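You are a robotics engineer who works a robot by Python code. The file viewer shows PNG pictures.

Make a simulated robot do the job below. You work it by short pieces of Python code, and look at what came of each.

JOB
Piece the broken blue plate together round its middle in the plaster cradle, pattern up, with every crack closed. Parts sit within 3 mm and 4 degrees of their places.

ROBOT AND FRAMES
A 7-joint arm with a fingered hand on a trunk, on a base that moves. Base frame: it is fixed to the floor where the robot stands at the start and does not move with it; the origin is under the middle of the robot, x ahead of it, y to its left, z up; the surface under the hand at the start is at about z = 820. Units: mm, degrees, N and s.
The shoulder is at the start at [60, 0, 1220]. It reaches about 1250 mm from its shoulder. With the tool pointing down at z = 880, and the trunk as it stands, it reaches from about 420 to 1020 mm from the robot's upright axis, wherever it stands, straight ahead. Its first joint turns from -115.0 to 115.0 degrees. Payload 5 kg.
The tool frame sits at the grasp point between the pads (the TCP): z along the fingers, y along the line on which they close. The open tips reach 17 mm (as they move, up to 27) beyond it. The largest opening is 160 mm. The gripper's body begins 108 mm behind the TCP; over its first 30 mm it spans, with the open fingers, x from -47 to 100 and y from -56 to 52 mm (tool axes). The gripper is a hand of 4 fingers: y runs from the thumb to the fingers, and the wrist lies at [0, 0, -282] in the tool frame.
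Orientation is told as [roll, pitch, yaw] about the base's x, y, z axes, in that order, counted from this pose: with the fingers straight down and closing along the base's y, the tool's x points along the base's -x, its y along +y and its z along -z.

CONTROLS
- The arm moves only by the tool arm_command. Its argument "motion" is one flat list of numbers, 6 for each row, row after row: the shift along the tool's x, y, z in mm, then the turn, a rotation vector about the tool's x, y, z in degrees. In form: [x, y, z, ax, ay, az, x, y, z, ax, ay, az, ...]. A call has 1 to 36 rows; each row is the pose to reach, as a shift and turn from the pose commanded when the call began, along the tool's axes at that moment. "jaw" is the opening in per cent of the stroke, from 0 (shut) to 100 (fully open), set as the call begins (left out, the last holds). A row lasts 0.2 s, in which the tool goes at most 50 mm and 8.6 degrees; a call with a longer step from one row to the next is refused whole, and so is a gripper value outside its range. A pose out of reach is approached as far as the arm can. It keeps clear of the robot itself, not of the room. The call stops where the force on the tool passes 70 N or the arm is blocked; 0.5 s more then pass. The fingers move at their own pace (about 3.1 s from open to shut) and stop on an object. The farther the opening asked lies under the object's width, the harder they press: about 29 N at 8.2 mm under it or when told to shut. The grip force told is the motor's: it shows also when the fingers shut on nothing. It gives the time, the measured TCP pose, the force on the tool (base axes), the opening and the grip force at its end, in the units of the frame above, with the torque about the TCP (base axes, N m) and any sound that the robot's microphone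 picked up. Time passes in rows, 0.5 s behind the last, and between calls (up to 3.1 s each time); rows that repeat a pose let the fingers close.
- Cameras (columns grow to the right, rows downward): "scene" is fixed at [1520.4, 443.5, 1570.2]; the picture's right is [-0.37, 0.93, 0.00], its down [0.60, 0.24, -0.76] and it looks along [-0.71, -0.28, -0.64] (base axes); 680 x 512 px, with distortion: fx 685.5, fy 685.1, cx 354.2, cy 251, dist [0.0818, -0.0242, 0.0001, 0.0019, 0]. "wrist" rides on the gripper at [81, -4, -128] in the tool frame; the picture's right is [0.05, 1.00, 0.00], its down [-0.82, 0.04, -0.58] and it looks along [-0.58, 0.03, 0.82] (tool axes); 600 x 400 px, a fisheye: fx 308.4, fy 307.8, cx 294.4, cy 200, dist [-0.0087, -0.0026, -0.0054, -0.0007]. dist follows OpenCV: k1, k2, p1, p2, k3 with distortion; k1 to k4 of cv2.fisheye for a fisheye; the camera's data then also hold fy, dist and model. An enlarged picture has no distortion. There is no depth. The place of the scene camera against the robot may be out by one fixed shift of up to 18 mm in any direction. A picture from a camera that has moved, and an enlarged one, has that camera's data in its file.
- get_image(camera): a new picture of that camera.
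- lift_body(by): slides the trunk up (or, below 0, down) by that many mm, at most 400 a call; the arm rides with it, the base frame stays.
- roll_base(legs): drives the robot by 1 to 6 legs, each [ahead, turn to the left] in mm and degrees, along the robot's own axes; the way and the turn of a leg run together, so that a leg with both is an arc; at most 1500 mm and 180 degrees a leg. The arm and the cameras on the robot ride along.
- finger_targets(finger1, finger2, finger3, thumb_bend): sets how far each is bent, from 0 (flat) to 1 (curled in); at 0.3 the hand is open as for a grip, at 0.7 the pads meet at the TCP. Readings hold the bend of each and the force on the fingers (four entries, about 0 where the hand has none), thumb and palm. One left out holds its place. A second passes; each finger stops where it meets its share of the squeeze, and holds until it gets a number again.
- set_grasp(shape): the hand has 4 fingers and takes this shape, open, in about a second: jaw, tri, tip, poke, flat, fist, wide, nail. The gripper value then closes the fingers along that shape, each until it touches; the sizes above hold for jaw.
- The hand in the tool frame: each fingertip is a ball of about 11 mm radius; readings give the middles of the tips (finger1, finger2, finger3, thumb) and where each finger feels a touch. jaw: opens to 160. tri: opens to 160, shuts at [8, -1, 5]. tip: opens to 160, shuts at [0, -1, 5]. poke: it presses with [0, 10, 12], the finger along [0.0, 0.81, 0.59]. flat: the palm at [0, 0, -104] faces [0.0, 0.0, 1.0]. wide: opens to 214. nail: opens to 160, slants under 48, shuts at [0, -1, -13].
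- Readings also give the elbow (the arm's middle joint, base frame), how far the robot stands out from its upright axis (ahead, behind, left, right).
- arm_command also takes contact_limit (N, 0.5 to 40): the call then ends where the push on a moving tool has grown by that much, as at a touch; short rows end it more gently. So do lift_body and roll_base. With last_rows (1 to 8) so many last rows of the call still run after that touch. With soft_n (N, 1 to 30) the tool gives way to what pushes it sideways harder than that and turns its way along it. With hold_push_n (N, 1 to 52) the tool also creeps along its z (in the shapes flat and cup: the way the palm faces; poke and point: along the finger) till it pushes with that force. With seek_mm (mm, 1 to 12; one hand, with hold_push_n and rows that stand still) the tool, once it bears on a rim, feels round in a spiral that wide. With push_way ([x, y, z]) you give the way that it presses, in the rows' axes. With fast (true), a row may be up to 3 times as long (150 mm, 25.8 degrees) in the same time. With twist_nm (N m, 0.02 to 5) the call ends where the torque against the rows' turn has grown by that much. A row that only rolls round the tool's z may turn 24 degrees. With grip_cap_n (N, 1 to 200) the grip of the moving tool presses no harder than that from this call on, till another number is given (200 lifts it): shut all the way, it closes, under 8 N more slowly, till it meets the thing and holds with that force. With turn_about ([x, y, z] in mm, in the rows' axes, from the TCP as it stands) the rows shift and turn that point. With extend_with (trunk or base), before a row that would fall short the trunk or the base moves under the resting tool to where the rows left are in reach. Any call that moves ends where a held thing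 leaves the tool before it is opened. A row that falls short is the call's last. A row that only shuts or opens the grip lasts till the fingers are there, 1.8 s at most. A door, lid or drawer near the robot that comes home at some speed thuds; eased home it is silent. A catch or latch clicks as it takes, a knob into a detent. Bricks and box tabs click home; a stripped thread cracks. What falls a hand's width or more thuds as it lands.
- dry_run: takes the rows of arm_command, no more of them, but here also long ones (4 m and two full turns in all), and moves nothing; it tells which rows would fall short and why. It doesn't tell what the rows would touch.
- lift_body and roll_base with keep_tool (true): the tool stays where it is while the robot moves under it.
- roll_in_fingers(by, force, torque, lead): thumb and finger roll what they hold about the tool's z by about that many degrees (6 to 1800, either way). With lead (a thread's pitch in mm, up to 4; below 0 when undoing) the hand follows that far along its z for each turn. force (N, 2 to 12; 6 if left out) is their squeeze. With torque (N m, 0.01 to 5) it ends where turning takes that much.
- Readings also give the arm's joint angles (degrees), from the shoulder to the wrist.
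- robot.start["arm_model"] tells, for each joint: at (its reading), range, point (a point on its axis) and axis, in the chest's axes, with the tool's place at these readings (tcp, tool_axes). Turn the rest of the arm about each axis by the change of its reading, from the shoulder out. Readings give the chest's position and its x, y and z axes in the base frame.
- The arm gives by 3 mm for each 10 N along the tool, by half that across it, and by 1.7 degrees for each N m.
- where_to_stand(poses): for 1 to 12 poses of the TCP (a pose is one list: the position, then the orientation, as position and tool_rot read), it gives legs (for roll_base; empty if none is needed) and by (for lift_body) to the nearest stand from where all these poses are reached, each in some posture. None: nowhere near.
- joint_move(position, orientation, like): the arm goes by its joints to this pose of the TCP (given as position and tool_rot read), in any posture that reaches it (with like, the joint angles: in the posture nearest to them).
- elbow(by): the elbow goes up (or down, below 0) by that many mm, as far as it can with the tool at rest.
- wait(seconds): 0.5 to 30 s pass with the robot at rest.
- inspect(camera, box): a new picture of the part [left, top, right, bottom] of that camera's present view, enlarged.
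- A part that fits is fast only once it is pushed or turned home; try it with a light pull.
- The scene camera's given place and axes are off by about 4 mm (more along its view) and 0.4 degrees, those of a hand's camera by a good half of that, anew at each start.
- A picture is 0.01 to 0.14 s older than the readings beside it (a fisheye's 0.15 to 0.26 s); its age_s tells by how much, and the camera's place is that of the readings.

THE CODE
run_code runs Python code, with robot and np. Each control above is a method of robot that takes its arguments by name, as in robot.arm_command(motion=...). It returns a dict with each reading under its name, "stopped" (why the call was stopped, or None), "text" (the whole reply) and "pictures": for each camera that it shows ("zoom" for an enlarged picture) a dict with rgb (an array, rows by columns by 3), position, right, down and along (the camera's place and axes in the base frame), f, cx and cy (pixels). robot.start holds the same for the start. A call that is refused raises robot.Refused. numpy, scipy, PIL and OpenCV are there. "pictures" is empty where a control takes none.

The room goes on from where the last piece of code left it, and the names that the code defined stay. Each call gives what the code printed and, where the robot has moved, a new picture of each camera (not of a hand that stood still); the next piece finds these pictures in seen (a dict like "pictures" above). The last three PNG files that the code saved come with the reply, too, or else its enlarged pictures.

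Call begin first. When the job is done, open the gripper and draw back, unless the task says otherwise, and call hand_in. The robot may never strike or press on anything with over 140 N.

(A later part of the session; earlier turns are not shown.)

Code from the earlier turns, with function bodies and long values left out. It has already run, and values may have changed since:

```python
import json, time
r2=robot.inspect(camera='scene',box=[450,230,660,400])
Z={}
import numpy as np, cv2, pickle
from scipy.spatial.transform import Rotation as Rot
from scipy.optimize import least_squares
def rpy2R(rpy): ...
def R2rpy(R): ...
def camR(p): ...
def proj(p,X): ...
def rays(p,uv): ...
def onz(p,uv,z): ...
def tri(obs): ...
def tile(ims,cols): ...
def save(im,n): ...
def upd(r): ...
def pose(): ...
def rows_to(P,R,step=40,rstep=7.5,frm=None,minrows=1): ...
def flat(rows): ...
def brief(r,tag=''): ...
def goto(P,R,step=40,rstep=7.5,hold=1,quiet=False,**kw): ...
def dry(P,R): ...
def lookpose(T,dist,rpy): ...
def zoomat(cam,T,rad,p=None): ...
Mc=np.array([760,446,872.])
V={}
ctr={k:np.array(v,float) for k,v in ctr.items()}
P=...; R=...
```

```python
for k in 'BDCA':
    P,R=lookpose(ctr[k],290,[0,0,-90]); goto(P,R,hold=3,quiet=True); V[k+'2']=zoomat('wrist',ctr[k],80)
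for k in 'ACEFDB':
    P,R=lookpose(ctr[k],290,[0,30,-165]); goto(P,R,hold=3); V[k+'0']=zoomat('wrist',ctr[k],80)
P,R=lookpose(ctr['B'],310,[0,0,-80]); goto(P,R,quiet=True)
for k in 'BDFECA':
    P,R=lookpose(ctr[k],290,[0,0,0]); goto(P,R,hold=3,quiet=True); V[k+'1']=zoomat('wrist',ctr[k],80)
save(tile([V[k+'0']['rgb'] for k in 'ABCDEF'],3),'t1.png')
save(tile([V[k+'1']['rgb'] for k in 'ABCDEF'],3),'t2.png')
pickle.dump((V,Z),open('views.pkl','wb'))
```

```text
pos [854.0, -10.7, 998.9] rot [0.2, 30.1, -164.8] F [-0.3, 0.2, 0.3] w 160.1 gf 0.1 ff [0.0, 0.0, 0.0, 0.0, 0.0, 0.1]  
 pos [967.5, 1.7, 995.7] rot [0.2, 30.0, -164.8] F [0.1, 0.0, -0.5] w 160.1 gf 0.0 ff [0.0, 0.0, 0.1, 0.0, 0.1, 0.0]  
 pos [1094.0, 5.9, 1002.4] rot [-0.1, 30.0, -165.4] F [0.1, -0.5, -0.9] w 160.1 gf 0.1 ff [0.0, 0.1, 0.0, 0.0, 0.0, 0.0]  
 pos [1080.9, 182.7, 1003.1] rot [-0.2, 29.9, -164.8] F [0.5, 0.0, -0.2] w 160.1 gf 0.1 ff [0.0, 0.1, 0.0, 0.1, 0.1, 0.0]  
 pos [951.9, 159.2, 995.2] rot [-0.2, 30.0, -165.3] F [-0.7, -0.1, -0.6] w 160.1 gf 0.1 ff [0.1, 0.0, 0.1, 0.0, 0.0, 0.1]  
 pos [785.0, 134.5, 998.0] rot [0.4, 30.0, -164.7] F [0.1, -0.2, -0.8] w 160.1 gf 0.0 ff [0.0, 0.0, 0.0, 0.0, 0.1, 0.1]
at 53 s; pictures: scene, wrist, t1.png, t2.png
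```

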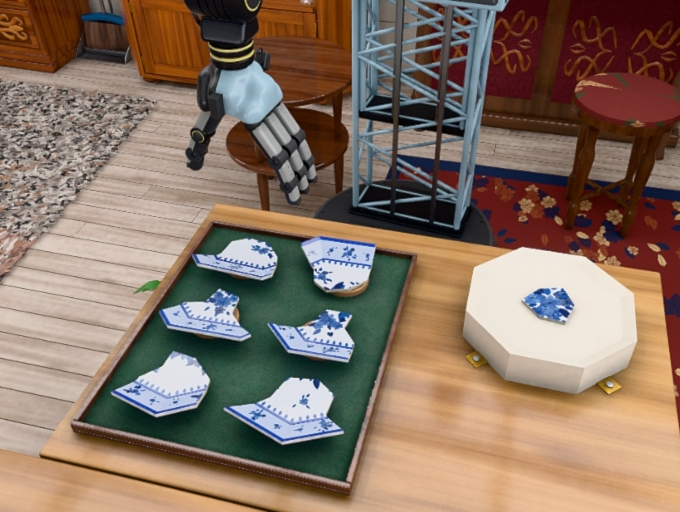

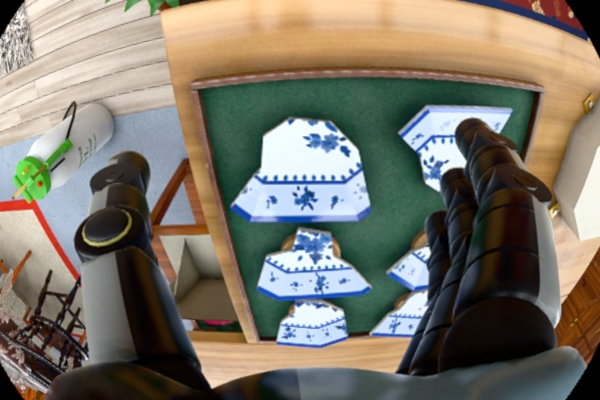

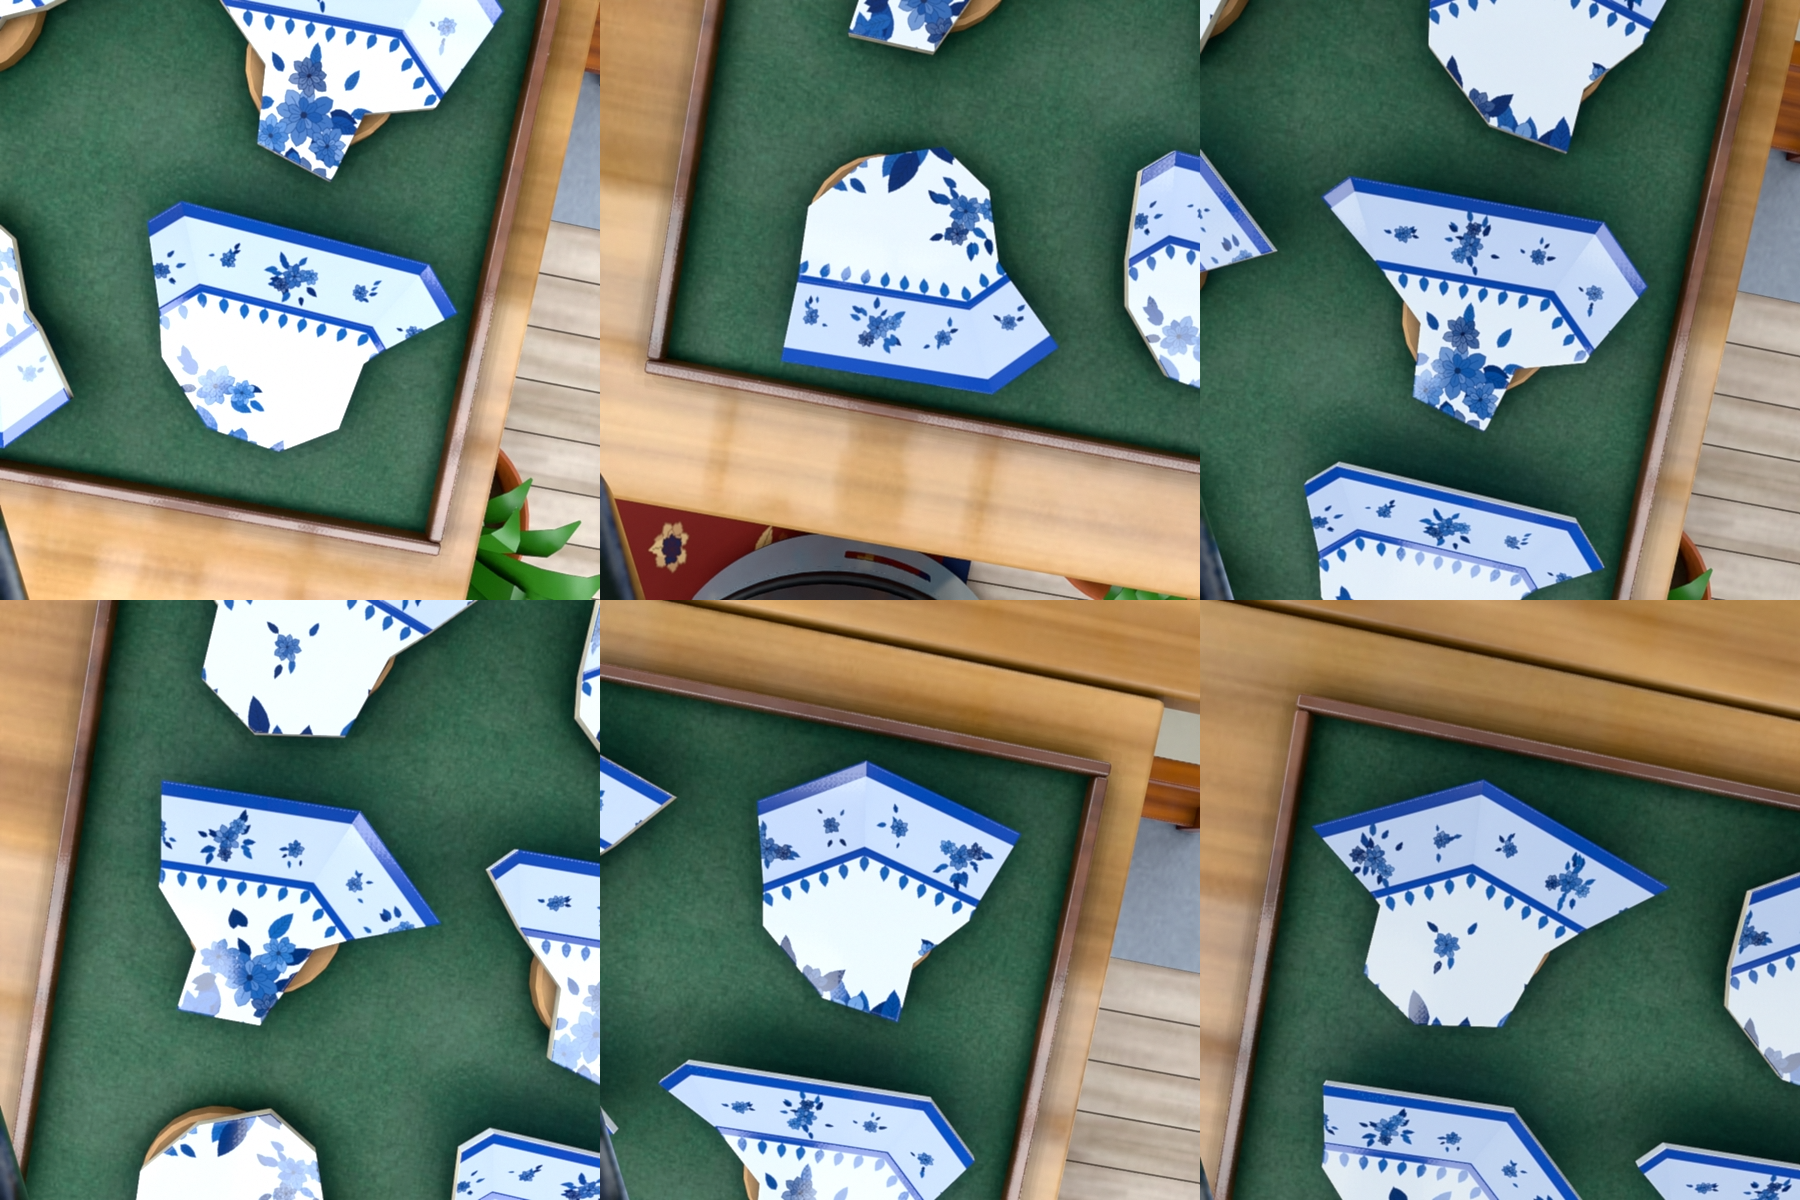

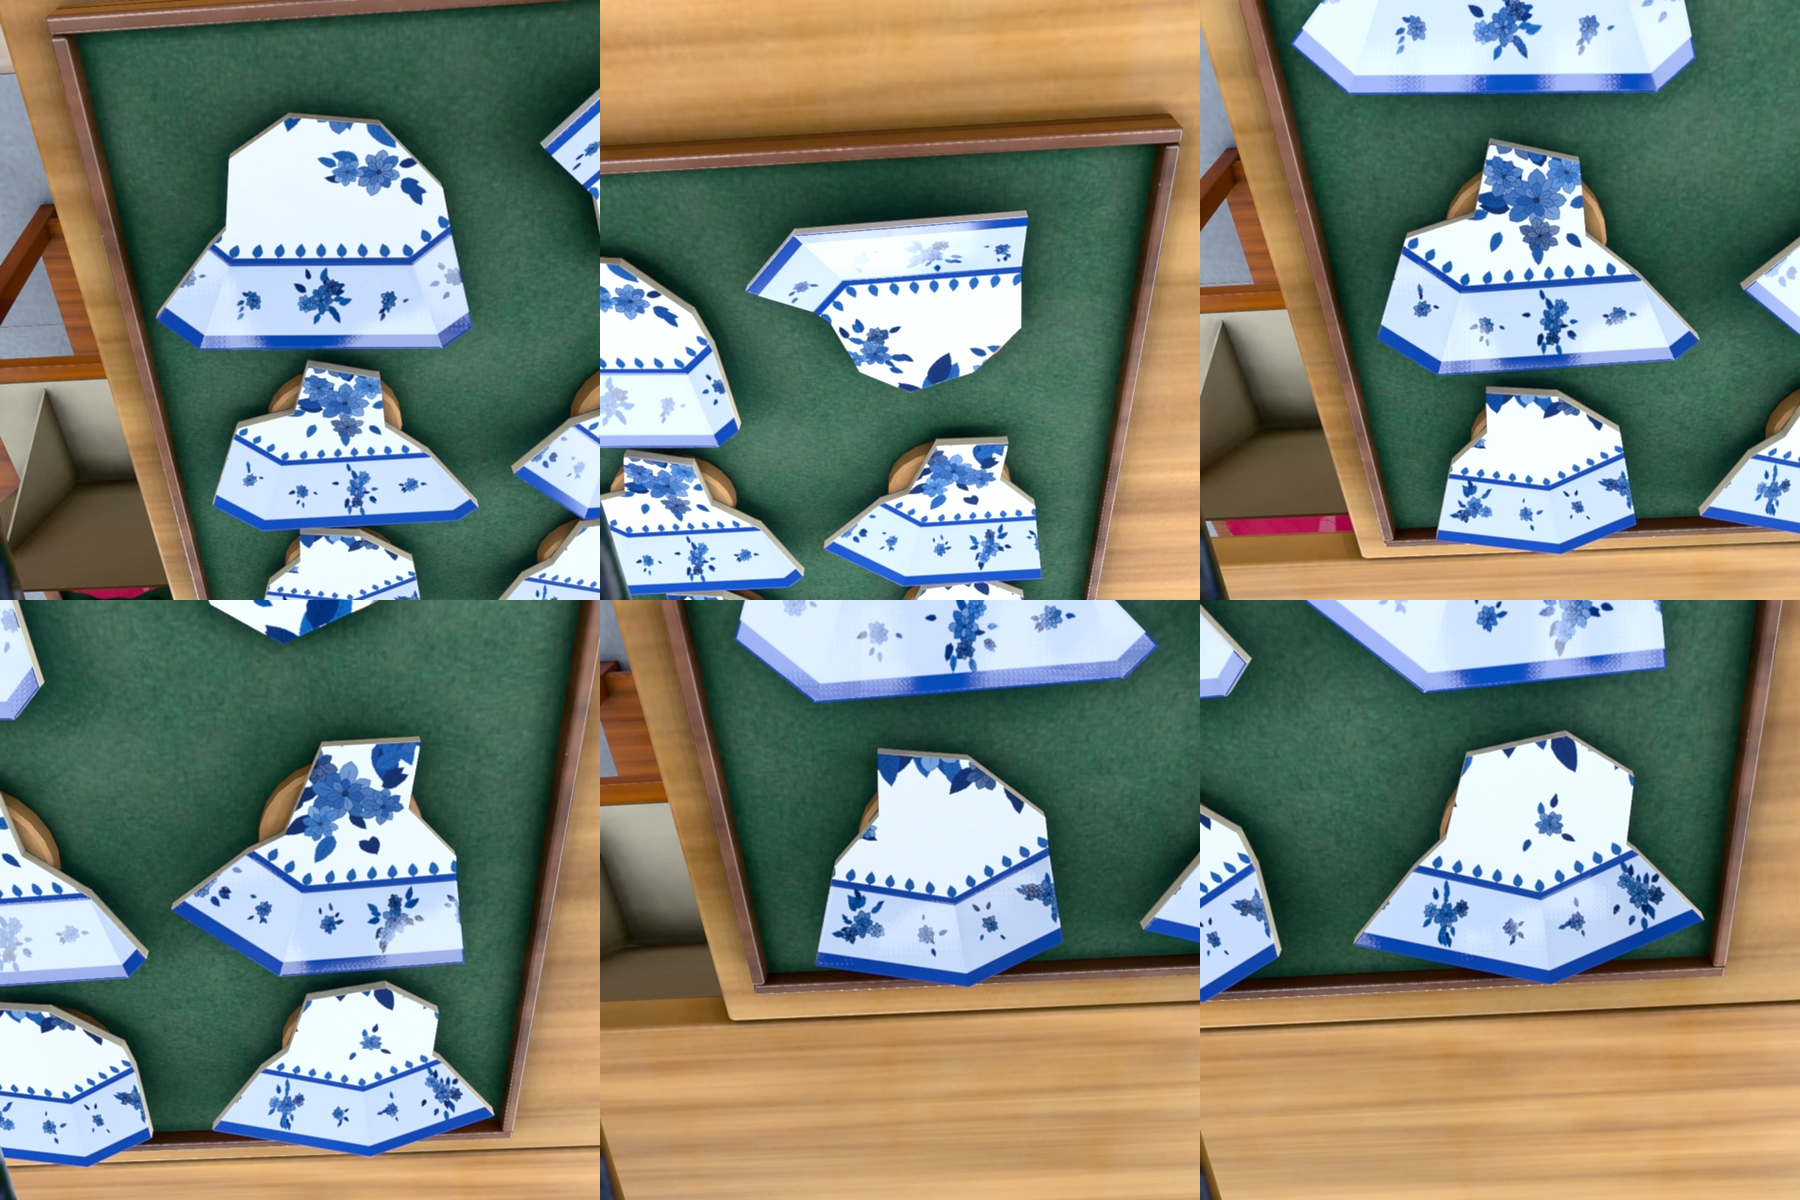

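```python
for k in Z: V[k+'s']=Z[k]; Z[k]['cam']='scene'
V['Msw']=r2['pictures']['zoom']; V['Msw']['cam']='scene'
O={}
O['As']=[(74,207),(103,263),(491,349),(553,328),(577,275),(585,222),(531,141),(418,110),(311,129),(247,200),(205,214),(220,238),(498,301)]
O['A0']=[(456,314),(428,265),(181,203),(149,222),(160,303),(162,356),(207,428),(278,451),(339,429),(364,363),(385,350),(378,326),(198,284)]
O['A1']=[(157,317),(201,348),(441,347),(471,326),(454,240),(442,189),(378,123),(290,118),(230,159),(226,228),(210,247),(224,266),(420,266)]
O['Bs']=[(546,145),(208,97),(94,146),(156,263),(172,285),(176,368),(250,422),(384,414),(493,360),(520,272),(229,229)]
O['B0']=[(182,361),(393,394),(457,346),(410,281),(398,260),(389,190),(344,147),(277,156),(208,207),(198,283),(370,309)]
O['B1']=[(427,218),(194,236),(147,293),(213,313),(230,319),(260,372),(311,391),(371,373),(421,328),(422,267),(240,280)]
O['Cs']=[(55,233),(107,322),(545,401),(603,375),(546,336),(494,251),(532,152),(417,101),(333,179),(204,183),(181,198),(230,279)]
O['C0']=[(445,291),(404,223),(151,177),(123,198),(172,260),(218,323),(213,397),(284,430),(313,371),(389,363),(398,349),(353,290)]
O['C1']=[(179,339),(238,374),(471,360),(498,340),(444,282),(386,238),(379,162),(290,144),(275,218),(208,238),(204,253),(259,293)]
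O['Ds']=[(77,187),(197,348),(560,408),(587,346),(593,301),(535,217),(582,136),(431,107),(317,206),(237,216),(300,298)]
O['D0']=[(439,324),(360,212),(162,182),(162,261),(159,287),(195,349),(179,408),(260,423),(311,349),(352,339),(314,282)]
O['D1']=[(173,309),(280,375),(463,362),(459,277),(456,252),(409,211),(419,142),(322,146),(285,235),(246,253),(302,292)]
O['Es']=[(51,311),(318,447),(559,393),(617,303),(637,237),(556,114),(419,68),(356,159),(217,222),(183,253),(387,355)]
O['E0']=[(420,233),(266,161),(157,201),(163,286),(163,326),(223,397),(299,421),(312,364),(369,321),(380,301),(264,247)]
O['E1']=[(217,365),(368,386),(462,341),(450,250),(445,217),(368,160),(278,153),(278,220),(235,265),(232,286),(355,304)]
O['Fs']=[(30,233),(328,409),(641,353),(563,288),(551,272),(592,169),(513,94),(360,82),(266,183),(185,215),(374,323)]
O['F0']=[(467,287),(283,180),(113,226),(169,292),(179,304),(165,376),(216,425),(304,426),(347,354),(388,330),(272,265)]
O['F1']=[(154,344),(350,384),(503,319),(438,252),(427,243),(434,176),(366,136),(268,157),(244,243),(213,272),(342,296)]
O['Ms']=[(164,225),(272,160),(409,154),(478,258),(423,362),(268,327),(332,246),(230,215),(431,236),(350,320)]
O['M0']=[(176,345),(255,230),(373,180),(449,298),(414,444),(282,443),(322,325),(230,315),(406,284),(349,414)]
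O['M1']=[(184,333),(263,243),(392,201),(461,302),(415,409),(289,407),(330,322),(236,313),(418,291),(353,388)]
O['M2']=[(211,204),(355,238),(441,317),(351,403),(206,417),(159,319),(284,319),(262,242),(349,371),(209,363)]
O['M3']=[(328,406),(229,330),(198,219),(339,173),(484,227),(448,337),(338,289),(309,361),(313,210),(435,281)]
O['M4']=[(459,282),(357,363),(231,384),(174,281),(230,152),(372,175),(307,276),(397,299),(216,299),(295,192)]
O['Msw']=[(246,52),(432,81),(575,191),(584,332),(429,414),(209,373),(77,242),(102,113)]
O['M0w']=[(231,155),(363,146),(459,233),(464,359),(381,452),(258,462),(160,384),(146,257)]
O['M1w']=[(220,163),(388,155),(483,249),(458,349),(369,403),(266,406),(174,359),(142,265)]
O['M2w']=[(432,191),(463,305),(400,391),(297,418),(192,392),(126,309),(148,194),(288,133)]
O['M3w']=[(158,331),(147,225),(258,133),(413,149),(490,260),(446,361),(349,409),(239,400)]
O['M4w']=[(342,404),(232,396),(149,331),(133,219),(241,118),(399,136),(478,251),(437,354)]
def obj(v): return 'K' if v.endswith('w') else v[0]
def shot(v): return 'scene' if V[v]['cam']=='scene' else v.rstrip('w')
def adj(p,d):
    q=dict(p); Rc=camR(p); q['position']=p['position']+Rc@d[:3]; Rn=Rc@Rot.from_rotvec(d[3:6],degrees=True).as_matrix()
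    q['right'],q['down'],q['along']=Rn.T; return q
objs=sorted({obj(v) for v in O}); shots=sorted({shot(v) for v in O}-{'scene'})
X0={o:np.array([tri([(V[v],O[v][i]) for v in O if obj(v)==o])[0] for i in range(len(O[[v for v in O if obj(v)==o][0]]))]) for o in objs}
def unpack(x):
    he=x[:6]; sc=x[6:12]; ds={s:x[12+6*i:18+6*i] for i,s in enumerate(shots)}; j=12+6*len(shots); X={}
    for o in objs: n=len(X0[o])*3; X[o]=x[j:j+n].reshape(-1,3); j+=n
    return he,sc,ds,X
def res(x):
    he,sc,ds,X=unpack(x); r=[]
    for v in O:
        c=adj(V[v],sc if shot(v)=='scene' else he+ds[shot(v)])
        r.append((proj(c,X[obj(v)])-(np.array(O[v])-0.5)).ravel()/1.0)
    r.append(he/np.array([2.5]*3+[.3]*3)); r.append(sc/np.array([12]*3+[.5]*3))
    for s in shots: r.append(ds[s]/np.array([.6]*3+[.15]*3))
    return np.concatenate(r)
x0=np.concatenate([np.zeros(12+6*len(shots))]+[X0[o].ravel() for o in objs])
sol=least_squares(res,x0,loss='soft_l1',f_scale=2)
he,sc,ds,X=unpack(sol.x)
print('he',he,'sc',sc)
for s in shots: print(s,ds[s])
for v in O:
    c=adj(V[v],sc if shot(v)=='scene' else he+ds[shot(v)]); e=np.linalg.norm(proj(c,X[obj(v)])-np.array(O[v])+.5,axis=1); print(v,e.mean().round(2),e.max().round(1),end=' | ')
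for o in objs: print(o); print(X[o].round(1).T)
```

```text
he [-1.74  0.55  1.22 -0.03 -0.05  0.01] sc [ 1.29  7.15  9.89 -0.16  0.22  0.16]
A0 [ 0.11  0.05 -0.25 -0.03  0.01  0.01]
A1 [-0.12 -0.03  0.14  0.03 -0.04 -0.04]
B0 [-0.35  0.18 -0.21 -0.09 -0.1  -0.04]
B1 [ 0.14 -0.08  0.38 -0.02  0.08  0.  ]
C0 [-0.12 -0.02  0.16 -0.01 -0.03 -0.08]
C1 [ 0.14 -0.02 -0.13  0.02  0.06 -0.05]
D0 [ 0.05 -0.11 -0.14  0.01  0.02 -0.07]
D1 [-0.19 -0.1   0.22  0.02 -0.09  0.05]
E0 [ 0.33  0.26 -0.08 -0.1   0.11 -0.  ]
E1 [-0.07  0.27  0.16 -0.1  -0.02 -0.03]
F0 [ 0.02  0.19 -0.01 -0.04 -0.01  0.09]
F1 [ 0.42 -0.03  0.07 -0.    0.17  0.05]
M0 [ 0.12 -0.02 -2.73 -0.02  0.01  0.06]
M1 [-0.88 -0.27  0.89  0.12 -0.23 -0.02]
M2 [ 0.33 -0.31  0.37  0.11  0.18 -0.09]
M3 [ 0.18  0.16 -0.28 -0.   -0.02  0.05]
M4 [-0.35 -0.09  0.07  0.12 -0.1   0.11]
As 1.02 5.9 | A0 1.1 2.9 | A1 1.09 5.9 | Bs 0.72 2.5 | B0 1.62 7.1 | B1 1.15 2.5 | Cs 0.85 3.4 | C0 2.11 4.2 | C1 1.31 2.3 | Ds 0.59 1.4 | D0 1.16 3.1 | D1 1.08 2.5 | Es 0.46 0.9 | E0 0.67 1.7 | E1 0.9 2.4 | Fs 0.73 1.8 | F0 1.51 3.1 | F1 0.81 2.0 | Ms 0.76 1.7 | M0 0.78 2.8 | M1 0.73 1.4 | M2 1.01 1.8 | M3 1.24 2.4 | M4 0.98 2.6 | Msw 0.67 1.2 | M0w 0.73 1.1 | M1w 1.2 3.1 | M2w 1.42 2.6 | M3w 3.17 8.5 | M4w 2.01 6.9 | A
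[[848.2 864.5 857.9 845.7 811.5 789.3 763.3 763.  781.  812.9 822.1 830.7 826.1]
 [-85.8 -67.4  39.7  50.6  39.3  30.8   1.8 -32.5 -55.6 -57.4 -64.6 -57.   24.7]
 [860.7 860.6 860.8 860.9 846.7 844.5 843.5 844.1 844.2 843.6 844.  844.9 845.5]]
B
[[722.6 736.  764.6 785.  790.6 820.3 831.9 817.8 788.7 755.  766.6]
 [172.9  81.7  61.2  87.2  94.4 108.7 134.  163.7 183.  177.9 100.1]
 [861.9 861.6 860.8 844.6 843.4 844.6 844.6 845.1 845.1 845.6 845.3]]
C
[[973.2 993.2 978.8 967.  948.2 927.1 893.5 887.9 919.9 932.  939.3 958.7]
 [-63.  -36.6  69.5  78.2  52.6  25.9  18.2 -17.4 -22.2 -51.6 -53.4 -27.7]
 [862.4 861.6 862.  862.1 846.7 845.2 845.  845.1 845.8 844.9 845.8 845.8]]
D
[[939.2 973.9 961.1 927.9 915.5 895.6 866.3 870.2 910.2 920.  938.9]
 [ 90.8 137.8 219.8 213.5 210.4 187.8 187.8 150.2 137.9 121.5 146.3]
 [861.8 861.7 862.  844.8 845.8 845.9 845.  844.8 844.9 844.8 845.5]]
E
[[1115.8 1124.9 1095.6 1060.  1043.1 1019.1 1018.3 1046.9 1072.3 1082.7 1090.2]
 [ -38.6   32.5   71.1   61.4   56.4   21.5  -14.8  -12.7  -31.7  -33.1   23.3]
 [ 861.7  861.4  861.4  844.2  844.7  844.6  844.4  845.5  844.1  845.   845. ]]
F
[[1087.8 1106.6 1066.7 1045.3 1041.4 1009.5  994.5 1005.2 1043.3 1059.1 1070.5]
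 [ 105.6  193.9  255.5  226.7  221.6  219.1  190.8  152.9  144.6  130.4  187.6]
 [ 863.2  863.4  863.6  846.9  845.9  847.   846.4  846.5  847.4  847.   845.9]]
K
[[660.6 650.5 708.1 799.6 873.2 883.5 825.8 733.4]
 [390.9 482.8 555.6 566.1 508.  416.6 343.1 333.1]
 [872.6 873.9 874.1 873.4 874.  873.1 872.6 872.8]]
M
[[773.5 742.6 728.3 758.4 797.2 798.4 766.9 765.1 755.2 790. ]
 [411.8 431.3 461.7 482.2 475.1 440.6 449.7 425.6 470.9 457.6]
 [870.8 871.2 870.7 870.9 870.9 870.5 871.  871.2 871.2 871.1]]
at 53 s; pictures: none, as the robot has not moved
```

```python
def R2(a): a=np.radians(a); return np.array([[np.cos(a),-np.sin(a)],[np.sin(a),np.cos(a)]])
def apo(xy):
    n=np.stack([np.cos(np.arange(8)*np.pi/4),np.sin(np.arange(8)*np.pi/4)],1); return (np.atleast_2d(xy)@n.T).max(1)
# cradle
K=X['K']; kc=K[:,:2].mean(0); ang=np.degrees(np.arctan2(K[:,1]-kc[1],K[:,0]-kc[0])); kyaw=np.mean((ang-22.5+22.5)%45-22.5)
print('cradle',kc,kyaw,np.linalg.norm(K[:,:2]-kc,axis=1).mean()*np.cos(np.pi/8))
Mp=(X['M'][:6,:2]-kc)@R2(kyaw); print(Mp, np.linalg.norm(np.roll(Mp,-1,0)-Mp,axis=1))
info={'A':dict(out=[0,1,2,3],oc=[1,2],cr=[4,10,11,12],cc=[11,12],n=11),
'B':dict(out=[0,1,2],oc=[1],cr=[3,9,10],cc=[10],n=10),
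'C':dict(out=[0,1,2,3],oc=[1,2],cr=[4,10,11],cc=[11],n=11),
'D':dict(out=[0,1,2],oc=[1],cr=[3,9,10],cc=[10],n=10),
'E':dict(out=[0,1,2],oc=[1],cr=[3,9,10],cc=[10],n=10),
'F':dict(out=[0,1,2],oc=[1],cr=[3,9,10],cc=[10],n=10)}
fit={}
for k,I in info.items():
    p=X[k][:,:2]; oc=p[I['oc'][0]]; cc=p[I['cc'][0]]; u=(oc-cc)/np.linalg.norm(oc-cc)
    c0=oc-u*140; a0=np.degrees(np.arctan2(u[1],u[0]))-22.5
    def rs(x):
        q=(p-x[:2])@R2(x[2]); r=[apo(q[I['out']])-129.4,(apo(q[I['cr']])-98.6)*.7]
        for i in I['oc']+I['cc']:
            a=np.degrees(np.arctan2(q[i,1],q[i,0])); r.append([np.radians(a%45-22.5)*np.linalg.norm(q[i])])
        return np.concatenate(r)
    s_=least_squares(rs,[*c0,a0]); x=s_.x; q=(p-x[:2])@R2(x[2])
    best=[]
    for j in range(8):
        qq=q[:I['n']]@R2(45*j).T
        d=np.linalg.norm(qq[:,None]-Mp[None],axis=2); m=d.min(0); o=np.argsort(m)[:2]
        best.append((m[o].sum().round(1),j,o,d.argmin(0)[o]))
    best.sort(key=lambda t:t[0]); print(k,x,np.abs(s_.fun).max().round(2),best[:2])
    j=best[0][1]; fit[k]=dict(c=x[:2],yaw=x[2]-45*j,q=q@R2(45*j).T)
img=np.full((1000,1000,3),255,np.uint8)
def px(q): return np.stack([500+q[:,1]*3.4,500+q[:,0]*3.4],1).round().astype(np.int32)
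cols=dict(zip('ABCDEF',[(255,0,0),(0,150,0),(0,0,255),(200,120,0),(150,0,150),(0,150,150)]))
cv2.polylines(img,[px(Mp)],True,(0,0,0),1)
for k in fit:
    q=fit[k]['q'][:info[k]['n']]; cv2.polylines(img,[px(q)],True,cols[k],1,cv2.LINE_AA); c=px(q.mean(0)[None])[0]; cv2.putText(img,k,(int(c[0]),int(c[1])),0,1,cols[k],2)
    for i,pp in enumerate(px(q*0.92+0.08*q.mean(0))): cv2.putText(img,str(i),(int(pp[0])-5,int(pp[1])+5),0,.4,cols[k],1)
save(img,'t1.png')
```

```text
cradle [766.83 449.51] 6.515576284451612 112.03760986136405
[[  2.35 -38.23]
 [-26.1  -15.35]
 [-36.85  16.52]
 [ -4.69  33.48]
 [ 33.13  21.99]
 [ 30.32 -12.47]] [36.51 33.63 36.37 39.52 34.57 38.03]
A [731.44 -21.42 -41.68] 1.51 [(np.float64(1.4), 7, array([5, 4]), array([7, 6])), (np.float64(16.2), 3, array([2, 1]), array([7, 6]))]
B [ 856.67  154.72 -171.33] 1.2 [(np.float64(3.8), 4, array([2, 1]), array([7, 6])), (np.float64(14.7), 0, array([5, 4]), array([7, 6]))]
C [857.25  -0.69 -37.45] 1.1 [(np.float64(2.0), 2, array([2, 3]), array([6, 7])), (np.float64(13.1), 6, array([0, 5]), array([7, 6]))]
D [836.73 171.29 -36.21] 1.44 [(np.float64(2.9), 6, array([0, 5]), array([7, 6])), (np.float64(12.7), 2, array([3, 2]), array([7, 6]))]
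E [988.9   -4.4   -7.31] 1.51 [(np.float64(3.1), 5, array([0, 1]), array([5, 6])), (np.float64(15.4), 1, array([3, 4]), array([5, 6]))]
F [967.93 168.19 -11.99] 1.42 [(np.float64(2.1), 1, array([4, 3]), array([7, 6])), (np.float64(14.6), 5, array([0, 1]), array([6, 7]))]
at 53 s; pictures: t1.png
```

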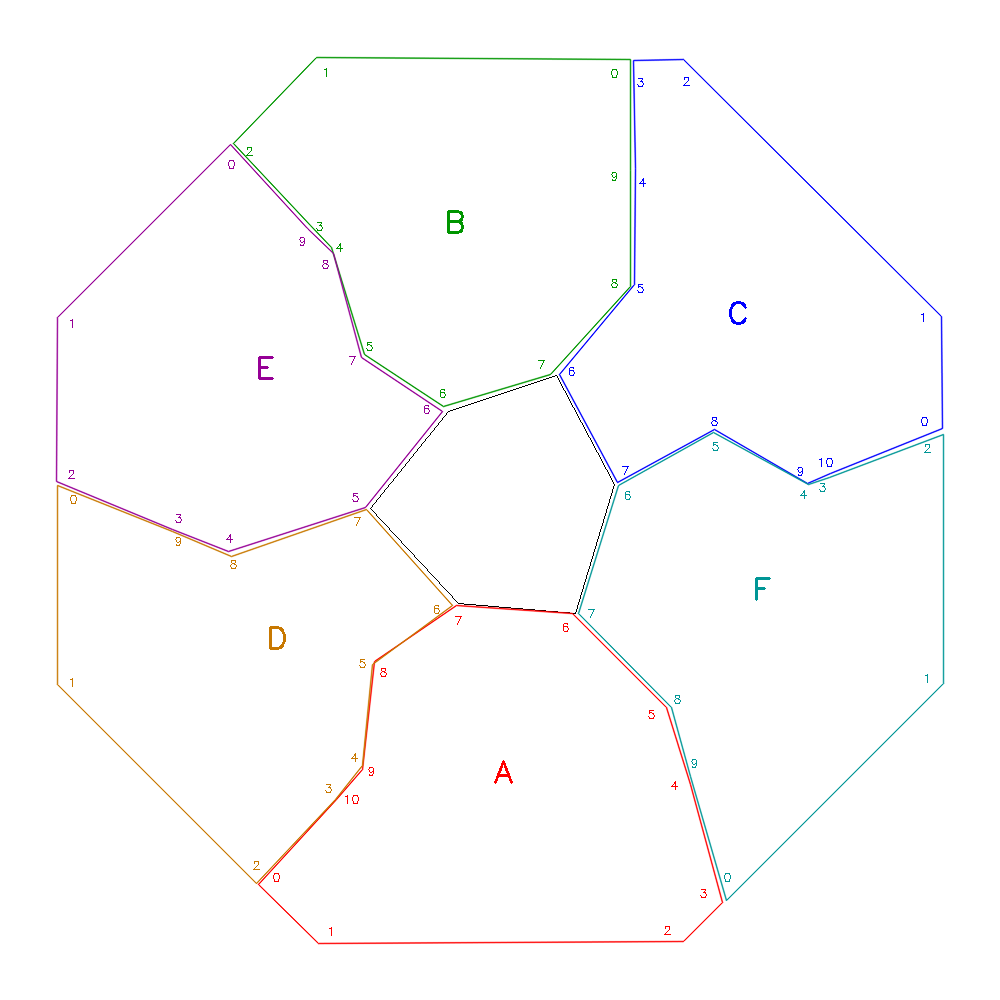

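```python
lib3=r'''
from scipy import ndimage as ndi
PM=dict(a1=98.6,sl=0.53,a2=129.4)
NRM=np.stack([np.cos(np.arange(8)*np.pi/4),np.sin(np.arange(8)*np.pi/4)],1)
def surf(xy):
    xy=np.asarray(xy,float); a=(xy@NRM.T).max(-1)
    return np.concatenate([xy,(PM['sl']*np.maximum(0,a-PM['a1']))[...,None]],-1)
def Tof(x,y,z,yaw,rx=0,ry=0):
    T=np.eye(4); T[:3,:3]=Rot.from_euler('xyz',[rx,ry,yaw],degrees=True).as_matrix(); T[:3,3]=[x,y,z]; return T
def app(T,p): return np.asarray(p,float)@T[:3,:3].T+T[:3,3]
RES=0.25; HALF=150; NG=int(2*HALF/RES)
_g=(np.arange(NG)+.5)*RES-HALF
GX,GY=np.meshgrid(_g,_g,indexing='ij'); GXY=np.stack([GX,GY],-1)
def g2px(q): q=np.atleast_2d(q); return np.stack([(q[:,1]+HALF)/RES-.5,(q[:,0]+HALF)/RES-.5],1)
def px2g(u): u=np.atleast_2d(u); return np.stack([(u[:,1]+.5)*RES-HALF,(u[:,0]+.5)*RES-HALF],1)
def pmask(q):
    m=np.zeros((NG,NG),np.uint8); cv2.fillPoly(m,[(g2px(q)*16).round().astype(np.int32)],1,shift=4); return m
def ortho(cam,T,S=None):
    S=surf(GXY) if S is None else S
    uv=proj(cam,app(T,S.reshape(-1,3))).reshape(S.shape[:2]+(2,)).astype(np.float32)
    return cv2.remap(cam['rgb'],uv[...,0],uv[...,1],cv2.INTER_CUBIC)
'''
open('lib3.py','w').write(lib3); exec(lib3)
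def camc(v): return adj(V[v],sc if shot(v)=='scene' else he+ds.get(shot(v),np.zeros(6)))
T0={k:Tof(*fit[k]['c'],845.2,fit[k]['yaw']) for k in fit}; T0['M']=Tof(*kc,870.9,kyaw)
POLY={k:fit[k]['q'][:info[k]['n']] for k in fit}; POLY['M']=Mp
for suf,nm in (('s','t1.png'),):
    comp=np.full((NG,NG,3),60,np.uint8)
    for k in POLY:
        o=ortho(camc(k+suf),T0[k]); m=pmask(POLY[k])>0; comp[m]=o[m]
    save(comp,nm)
```

```text
at 53 s; pictures: t1.png
```

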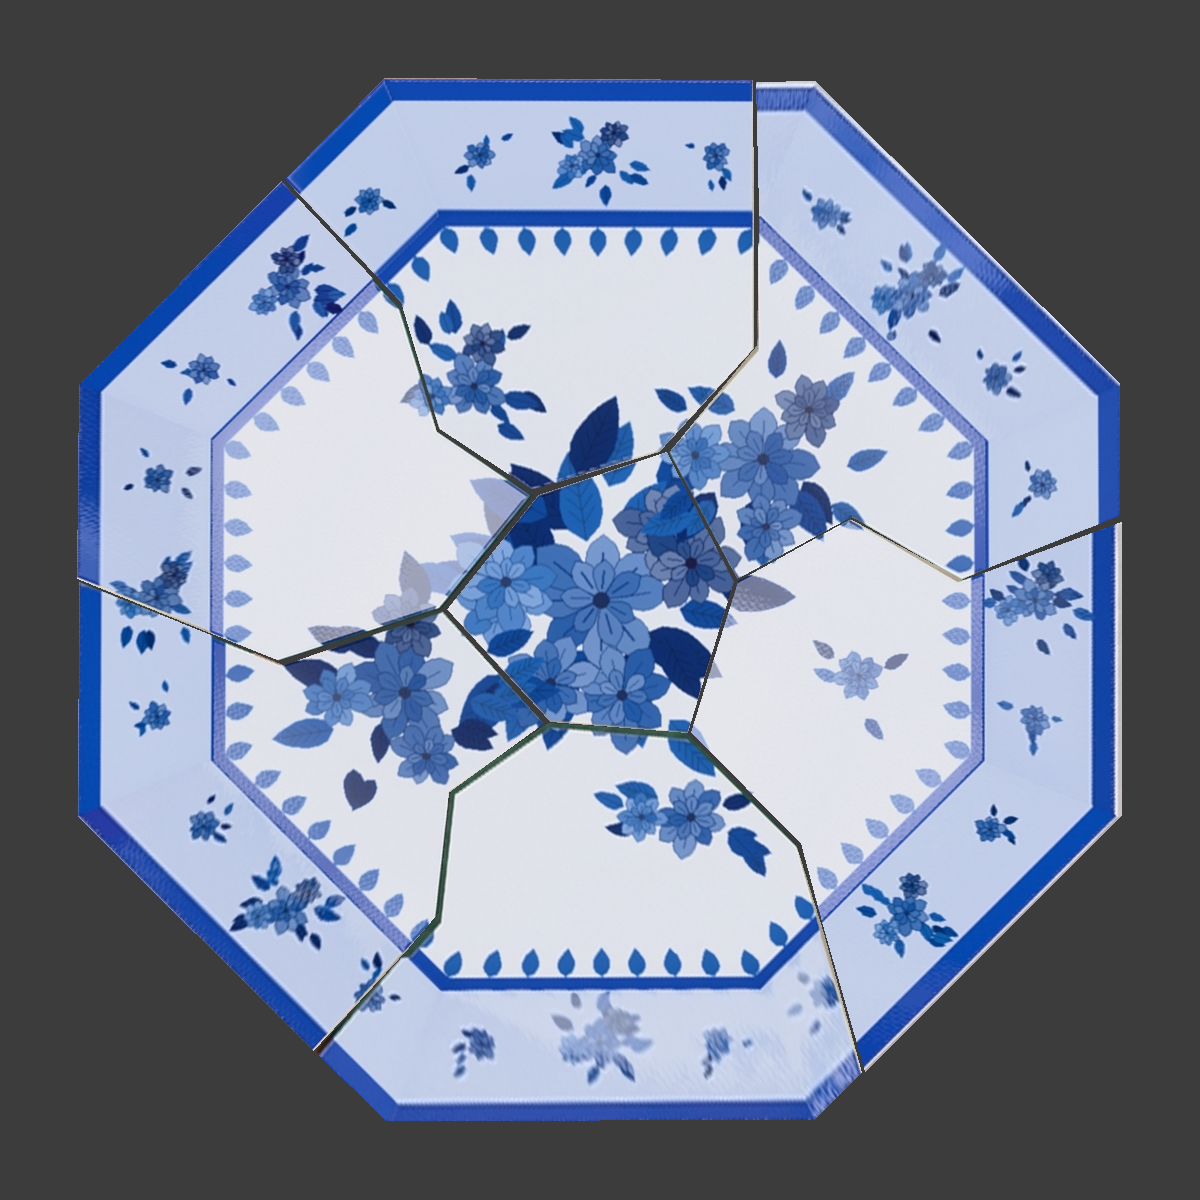

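```python
lib4=r'''
def gray(im):
    f=im.astype(np.float32); return cv2.GaussianBlur(.6*f[...,0]+.4*f[...,1],(0,0),1.0)
def feats(g,mask,h=14,n=60):
    m=cv2.erode(mask,np.ones((2*h+3,2*h+3),np.uint8))
    c=cv2.goodFeaturesToTrack(g,n,0.04,16,mask=m,blockSize=15)
    return c[:,0].round().astype(int)
def match(gr,gl,pts,h=14,s=12,thr=.75):
    out=[]
    for i,(u,v) in enumerate(pts):
        if min(u,v)<h+s or max(u,v)>=NG-h-s: continue
        t=gr[v-h:v+h+1,u-h:u+h+1]; w=gl[v-h-s:v+h+s+1,u-h-s:u+h+s+1]
        c=cv2.matchTemplate(w,t,cv2.TM_CCOEFF_NORMED); _,mx,_,(a,b)=cv2.minMaxLoc(c)
        if mx<thr or a in(0,2*s) or b in(0,2*s): continue
        da=.5*(c[b,a-1]-c[b,a+1])/(c[b,a-1]-2*mx+c[b,a+1]-1e-9); db=.5*(c[b-1,a]-c[b+1,a])/(c[b-1,a]-2*mx+c[b+1,a]-1e-9)
        out.append((i,u+a-s+da,v+b-s+db,mx))
    return np.array(out).reshape(-1,4)
'''
open('lib4.py','w').write(lib4); exec(lib4)
obs=[]; P0=[]; owner=[]
Sg=surf(GXY)
for k in 'ABCDEFM':
    ref=k+'0'; gr=gray(ortho(camc(ref),T0[k],Sg)); pts=feats(gr,pmask(POLY[k]),n=40)
    base=len(P0); W=app(T0[k],surf(px2g(pts))); P0+=list(W); owner+=[k]*len(W)
    for i,uv in enumerate(proj(camc(ref),W)): obs.append((ref,base+i,uv))
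    for v in V:
        if v[0]==k and v!=ref and not v.endswith('w'):
            m=match(gr,gray(ortho(camc(v),T0[k],Sg)),pts,s=16,thr=.8)
            print(v,len(m),'/',len(pts),end='; ')
            for row,uv in zip(m,proj(camc(v),app(T0[k],surf(px2g(m[:,1:3]))))): obs.append((v,base+int(row[0]),uv))
P0=np.array(P0); owner=np.array(owner)
cnt=np.bincount([o[1] for o in obs],minlength=len(P0))
vs=sorted({o[0] for o in obs}); shots2=[v for v in vs if shot(v)!='scene']
OB={v:(np.array([o[1] for o in obs if o[0]==v and cnt[o[1]]>=2]),np.array([o[2] for o in obs if o[0]==v and cnt[o[1]]>=2])) for v in vs}
def unp(x): return x[:6],x[6:12],{s:x[12+6*i:18+6*i] for i,s in enumerate(shots2)},x[12+6*len(shots2):].reshape(-1,3)
def toolnoise(v,d):
    p=V[v]; q=adj(p,d[6:]); tcp=p['tcp'][0]; Rn=Rot.from_rotvec(d[3:6],degrees=True).as_matrix()
    q['position']=tcp+d[:3]+Rn@(q['position']-tcp)
    for a in('right','down','along'): q[a]=Rn@q[a]
    return q
def res2(x):
    he_,sc_,ds_,Pw=unp(x); r=[]
    for v in vs:
        c=adj(V[v],sc_) if shot(v)=='scene' else toolnoise(v,np.r_[ds_[v],he_])
        r.append((proj(c,Pw[OB[v][0]])-OB[v][1]).ravel()/.35)
    r.append(he_/np.array([2.5]*3+[.3]*3)); r.append(sc_/np.array([12]*3+[.5]*3))
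    for s in shots2: r.append(ds_[s]/np.array([1]*3+[.2]*3))
    r.append((Pw-P0).ravel()/30)
    return np.concatenate(r)
x0=np.concatenate([he,sc,np.zeros(6*len(shots2)),P0.ravel()])
t=time.time(); sol2=least_squares(res2,x0,loss='soft_l1',f_scale=2,max_nfev=25); print('\n',time.time()-t)
he2,sc2,ds2,Pw=unp(sol2.x); print(he2,sc2)
for s in shots2: print(s,ds2[s],np.median(np.linalg.norm(proj(toolnoise(s,np.r_[ds2[s],he2]),Pw[OB[s][0]])-OB[s][1],axis=1)).round(2))
for k in 'ABCDEFM':
    sel=(owner==k)&(cnt>=3); q=app(np.linalg.inv(T0[k]),Pw[sel]); a=apo(q[:,:2]); b=a<96; rr=a>102
    print(k,np.median(np.linalg.norm(proj(adj(V[k+'s'],sc2),Pw[OB[k+'s'][0]])-OB[k+'s'][1],axis=1)).round(2),'zbase',np.median(Pw[sel][b,2]).round(2),Pw[sel][b,2].std().round(2),b.sum(), np.polyfit(a[rr],q[rr,2]-np.median(q[b,2]),1) if rr.sum()>2 else '')
```

```text
A2 40 / 40; A1 40 / 40; As 40 / 40; B2 40 / 40; B1 38 / 40; Bs 40 / 40; C2 40 / 40; C1 40 / 40; Cs 39 / 40; D2 40 / 40; D1 40 / 40; Ds 40 / 40; E1 40 / 40; Es 39 / 40; F1 40 / 40; Fs 37 / 40; M1 40 / 40; M2 40 / 40; M3 40 / 40; M4 37 / 40; Ms 40 / 40; 
 161.4521872997284
[-2.3   0.42  1.67 -0.02  0.03 -0.02] [ 5.64  8.66  9.63 -0.08 -0.02  0.25]
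A0 [ 0.1  -0.77  0.74 -0.02  0.06 -0.02] 0.09
A1 [ 0.54 -0.45 -0.35 -0.02 -0.01  0.01] 0.08
A2 [-0.49  1.12  0.02 -0.01 -0.14 -0.06] 0.09
B0 [-0.59  0.22  1.72 -0.02  0.05 -0.01] 0.07
B1 [ 0.9  -0.06 -0.12  0.07  0.01  0.11] 0.07
B2 [-1.26  0.65 -0.44  0.08  0.04  0.01] 0.08
C0 [-0.39 -0.12  0.17  0.04  0.08  0.04] 0.08
C1 [ 0.41  0.31 -0.31  0.06 -0.   -0.01] 0.08
C2 [-0.14 -0.41  0.05 -0.01  0.05 -0.03] 0.1
D0 [ 0.21  0.1  -1.    0.07 -0.03 -0.09] 0.1
D1 [ 0.37 -0.1  -0.42  0.03 -0.03 -0.05] 0.07
D2 [ 0.09  0.23 -0.44  0.09  0.06  0.05] 0.08
E0 [-0.36 -1.06  1.03 -0.06  0.1   0.06] 0.1
E1 [ 0.6  -0.34  0.18 -0.03 -0.03  0.21] 0.08
F0 [-0.61 -0.09  0.39 -0.02  0.06 -0.04] 0.06
F1 [-0.24  1.47 -0.68  0.07  0.07  0.07] 0.05
M0 [ 0.1   0.09  3.24  0.03 -0.06  0.01] 0.06
M1 [ 0.34 -1.52 -1.32 -0.06  0.04 -0.15] 0.08
M2 [-0.81  0.12 -0.96 -0.07  0.04  0.15] 0.07
M3 [ 0.52  0.11  0.03  0.02 -0.01 -0.05] 0.09
M4 [ 0.41  0.64 -0.48  0.07 -0.1  -0.15] 0.15
A 0.06 zbase 844.75 0.03 23 [  0.49 -47.24]
B 0.05 zbase 845.15 0.04 31 [  0.5  -48.51]
C 0.08 zbase 845.57 0.06 30 [  0.5  -48.13]
D 0.06 zbase 845.44 0.08 26 [  0.51 -49.55]
E 0.05 zbase 844.53 0.07 20 [  0.51 -48.77]
F 0.04 zbase 845.8 0.05 25 [  0.5  -47.78]
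M 0.09 zbase 870.68 0.01 40
at 53 s; pictures: none, as the robot has not moved
```

```python
PM.update(a1=96.8,sl=0.503); Sg=surf(GXY)
HE=he2.copy(); SC=sc2.copy()
def camc(v):
    if shot(v)=='scene': return adj(V[v],SC)
    return toolnoise(v,np.r_[ds2.get(shot(v),np.zeros(6)),HE])
zb=dict(A=844.75,B=845.15,C=845.57,D=845.44,E=844.53,F=845.8,M=870.68)
for k in zb: T0[k][2,3]=zb[k]
def edgepts(cam,T,p,q,nout,ch,rng=3.0,sign=-1,m=.12,n=25):
    ts=np.linspace(m,1-m,n); ss=np.arange(-rng,rng+.01,.1)
    xy=p[None,None]+ts[:,None,None]*(q-p)+ss[None,:,None]*nout
    uv=proj(cam,app(T,surf(xy).reshape(-1,3))).reshape(n,-1,2).astype(np.float32)
    im=cv2.remap(np.ascontiguousarray(cam['rgb'].astype(np.float32)@np.array(ch,np.float32)),uv[...,0],uv[...,1],cv2.INTER_LINEAR)
    g=sign*ndi.gaussian_filter1d(im,2,axis=1,order=1); j=g.argmax(1); ok=(g.max(1)>2)&(j>0)&(j<len(ss)-1)
    return xy[np.arange(n),j][ok]
def rline(pts):
    vx,vy,x0,y0=cv2.fitLine(pts.astype(np.float32),cv2.DIST_L1,0,.01,.01).ravel(); n=np.array([vy,-vx],float); return n,n@[x0,y0]
keep={'A':[0,1,2,3,5,6,7,8,9],'B':[0,1,2,4,5,6,7,8],'C':[0,1,2,3,5,6,7,8,9],'D':[0,1,2,4,5,6,7,8],'E':[0,1,2,4,5,6,7,8],'F':[0,1,2,4,5,6,7,8],'M':[0,1,2,3,4,5]}
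PL={k:POLY[k][keep[k]].copy() for k in keep}
def area(p): return .5*np.sum(p[:,0]*np.roll(p[:,1],-1)-p[:,1]*np.roll(p[:,0],-1))
for it in range(3):
  for k in keep:
    p=PL[k]; sg=np.sign(area(p)); L=[]; EP=[]
    views=[v for v in V if v[0]==k and not v.endswith('w')]
    for i in range(len(p)):
        a,b=p[i],p[(i+1)%len(p)]; d=(b-a)/np.linalg.norm(b-a); no=sg*np.array([d[1],-d[0]])
        mid=app(T0[k],surf((a+b)/2)); nw=T0[k][:3,:3]@np.r_[no,0]
        sc_=[(camc(v)['position']-mid)@nw/np.linalg.norm(camc(v)['position']-mid) for v in views]
        use=[v for v,s_ in zip(views,sc_) if s_<0.0] or [views[int(np.argmin(sc_))]]
        pts=np.concatenate([edgepts(camc(v),T0[k],a,b,no,[1,0,0] if k=='M' else [0,0,1],sign=1 if k=='M' else -1,rng=3 if it==0 else 1.5) for v in use])
        L.append(rline(pts)); EP.append(pts)
    PL[k]=np.array([np.linalg.solve(np.stack([L[i-1][0],L[i][0]]),[L[i-1][1],L[i][1]]) for i in range(len(p))])
    if k!='M':
        no_=len(info[k]['out'])-1; pts=np.concatenate(EP[:no_])
        f=least_squares(lambda x:np.r_[apo(pts@R2(x[2]).T+x[:2])-PM['a2'],x[:2]*.05],[0,0,0],loss='soft_l1',f_scale=.2).x
        D=Tof(f[0],f[1],0,f[2]); PL[k]=PL[k]@R2(f[2]).T+f[:2]; T0[k]=T0[k]@np.linalg.inv(D)
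        if it==2: print(k,f)
for k in PL: print(k,PL[k].round(1).tolist())
comp=np.full((NG,NG,3),(255,0,0),np.uint8)
for k in PL:
    o=ortho(camc(k+'0'),T0[k],Sg); m=pmask(PL[k])>0; comp[m]=o[m]
save(comp,'t1.png')
```

```text
A [-0.01 -0.05  0.05]
B [0.   0.12 0.  ]
C [ 0.   -0.03 -0.02]
D [ 0.01  0.02 -0.01]
E [-0.01  0.03  0.04]
F [ 0.01 -0.03 -0.  ]
A [[111.4, -71.5], [129.2, -54.1], [129.2, 53.7], [117.6, 65.7], [59.7, 49.1], [32.8, 21.8], [29.6, -12.8], [46.3, -36.8], [78.6, -40.3]]
B [[-129.4, 39.3], [-129.3, -53.7], [-103.9, -79.1], [-72.3, -48.5], [-41.6, -38.6], [-25.9, -15.4], [-36.6, 16.9], [-61.8, 39.6]]
C [[-18.9, 129.7], [-53.1, 129.3], [-130.1, 53.0], [-129.5, 38.8], [-62.4, 39.1], [-37.2, 16.5], [-4.8, 33.1], [-20.0, 62.2], [-4.0, 89.5]]
D [[-5.6, -129.2], [53.6, -129.4], [112.3, -70.6], [78.7, -40.0], [47.0, -36.5], [30.5, -12.9], [2.0, -37.9], [15.3, -78.7]]
E [[-105.5, -78.0], [-53.3, -129.5], [-4.4, -129.2], [15.9, -78.5], [1.4, -37.3], [-26.0, -15.3], [-41.8, -38.9], [-72.0, -48.3]]
F [[118.8, 64.6], [53.3, 129.5], [-20.8, 129.3], [-4.8, 88.9], [-20.4, 61.9], [-4.9, 32.9], [33.2, 21.2], [60.4, 48.6]]
M [[1.8, -37.7], [-25.7, -15.5], [-36.6, 16.7], [-4.5, 33.6], [33.6, 21.8], [30.3, -12.8]]
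at 53 s; pictures: t1.png
```

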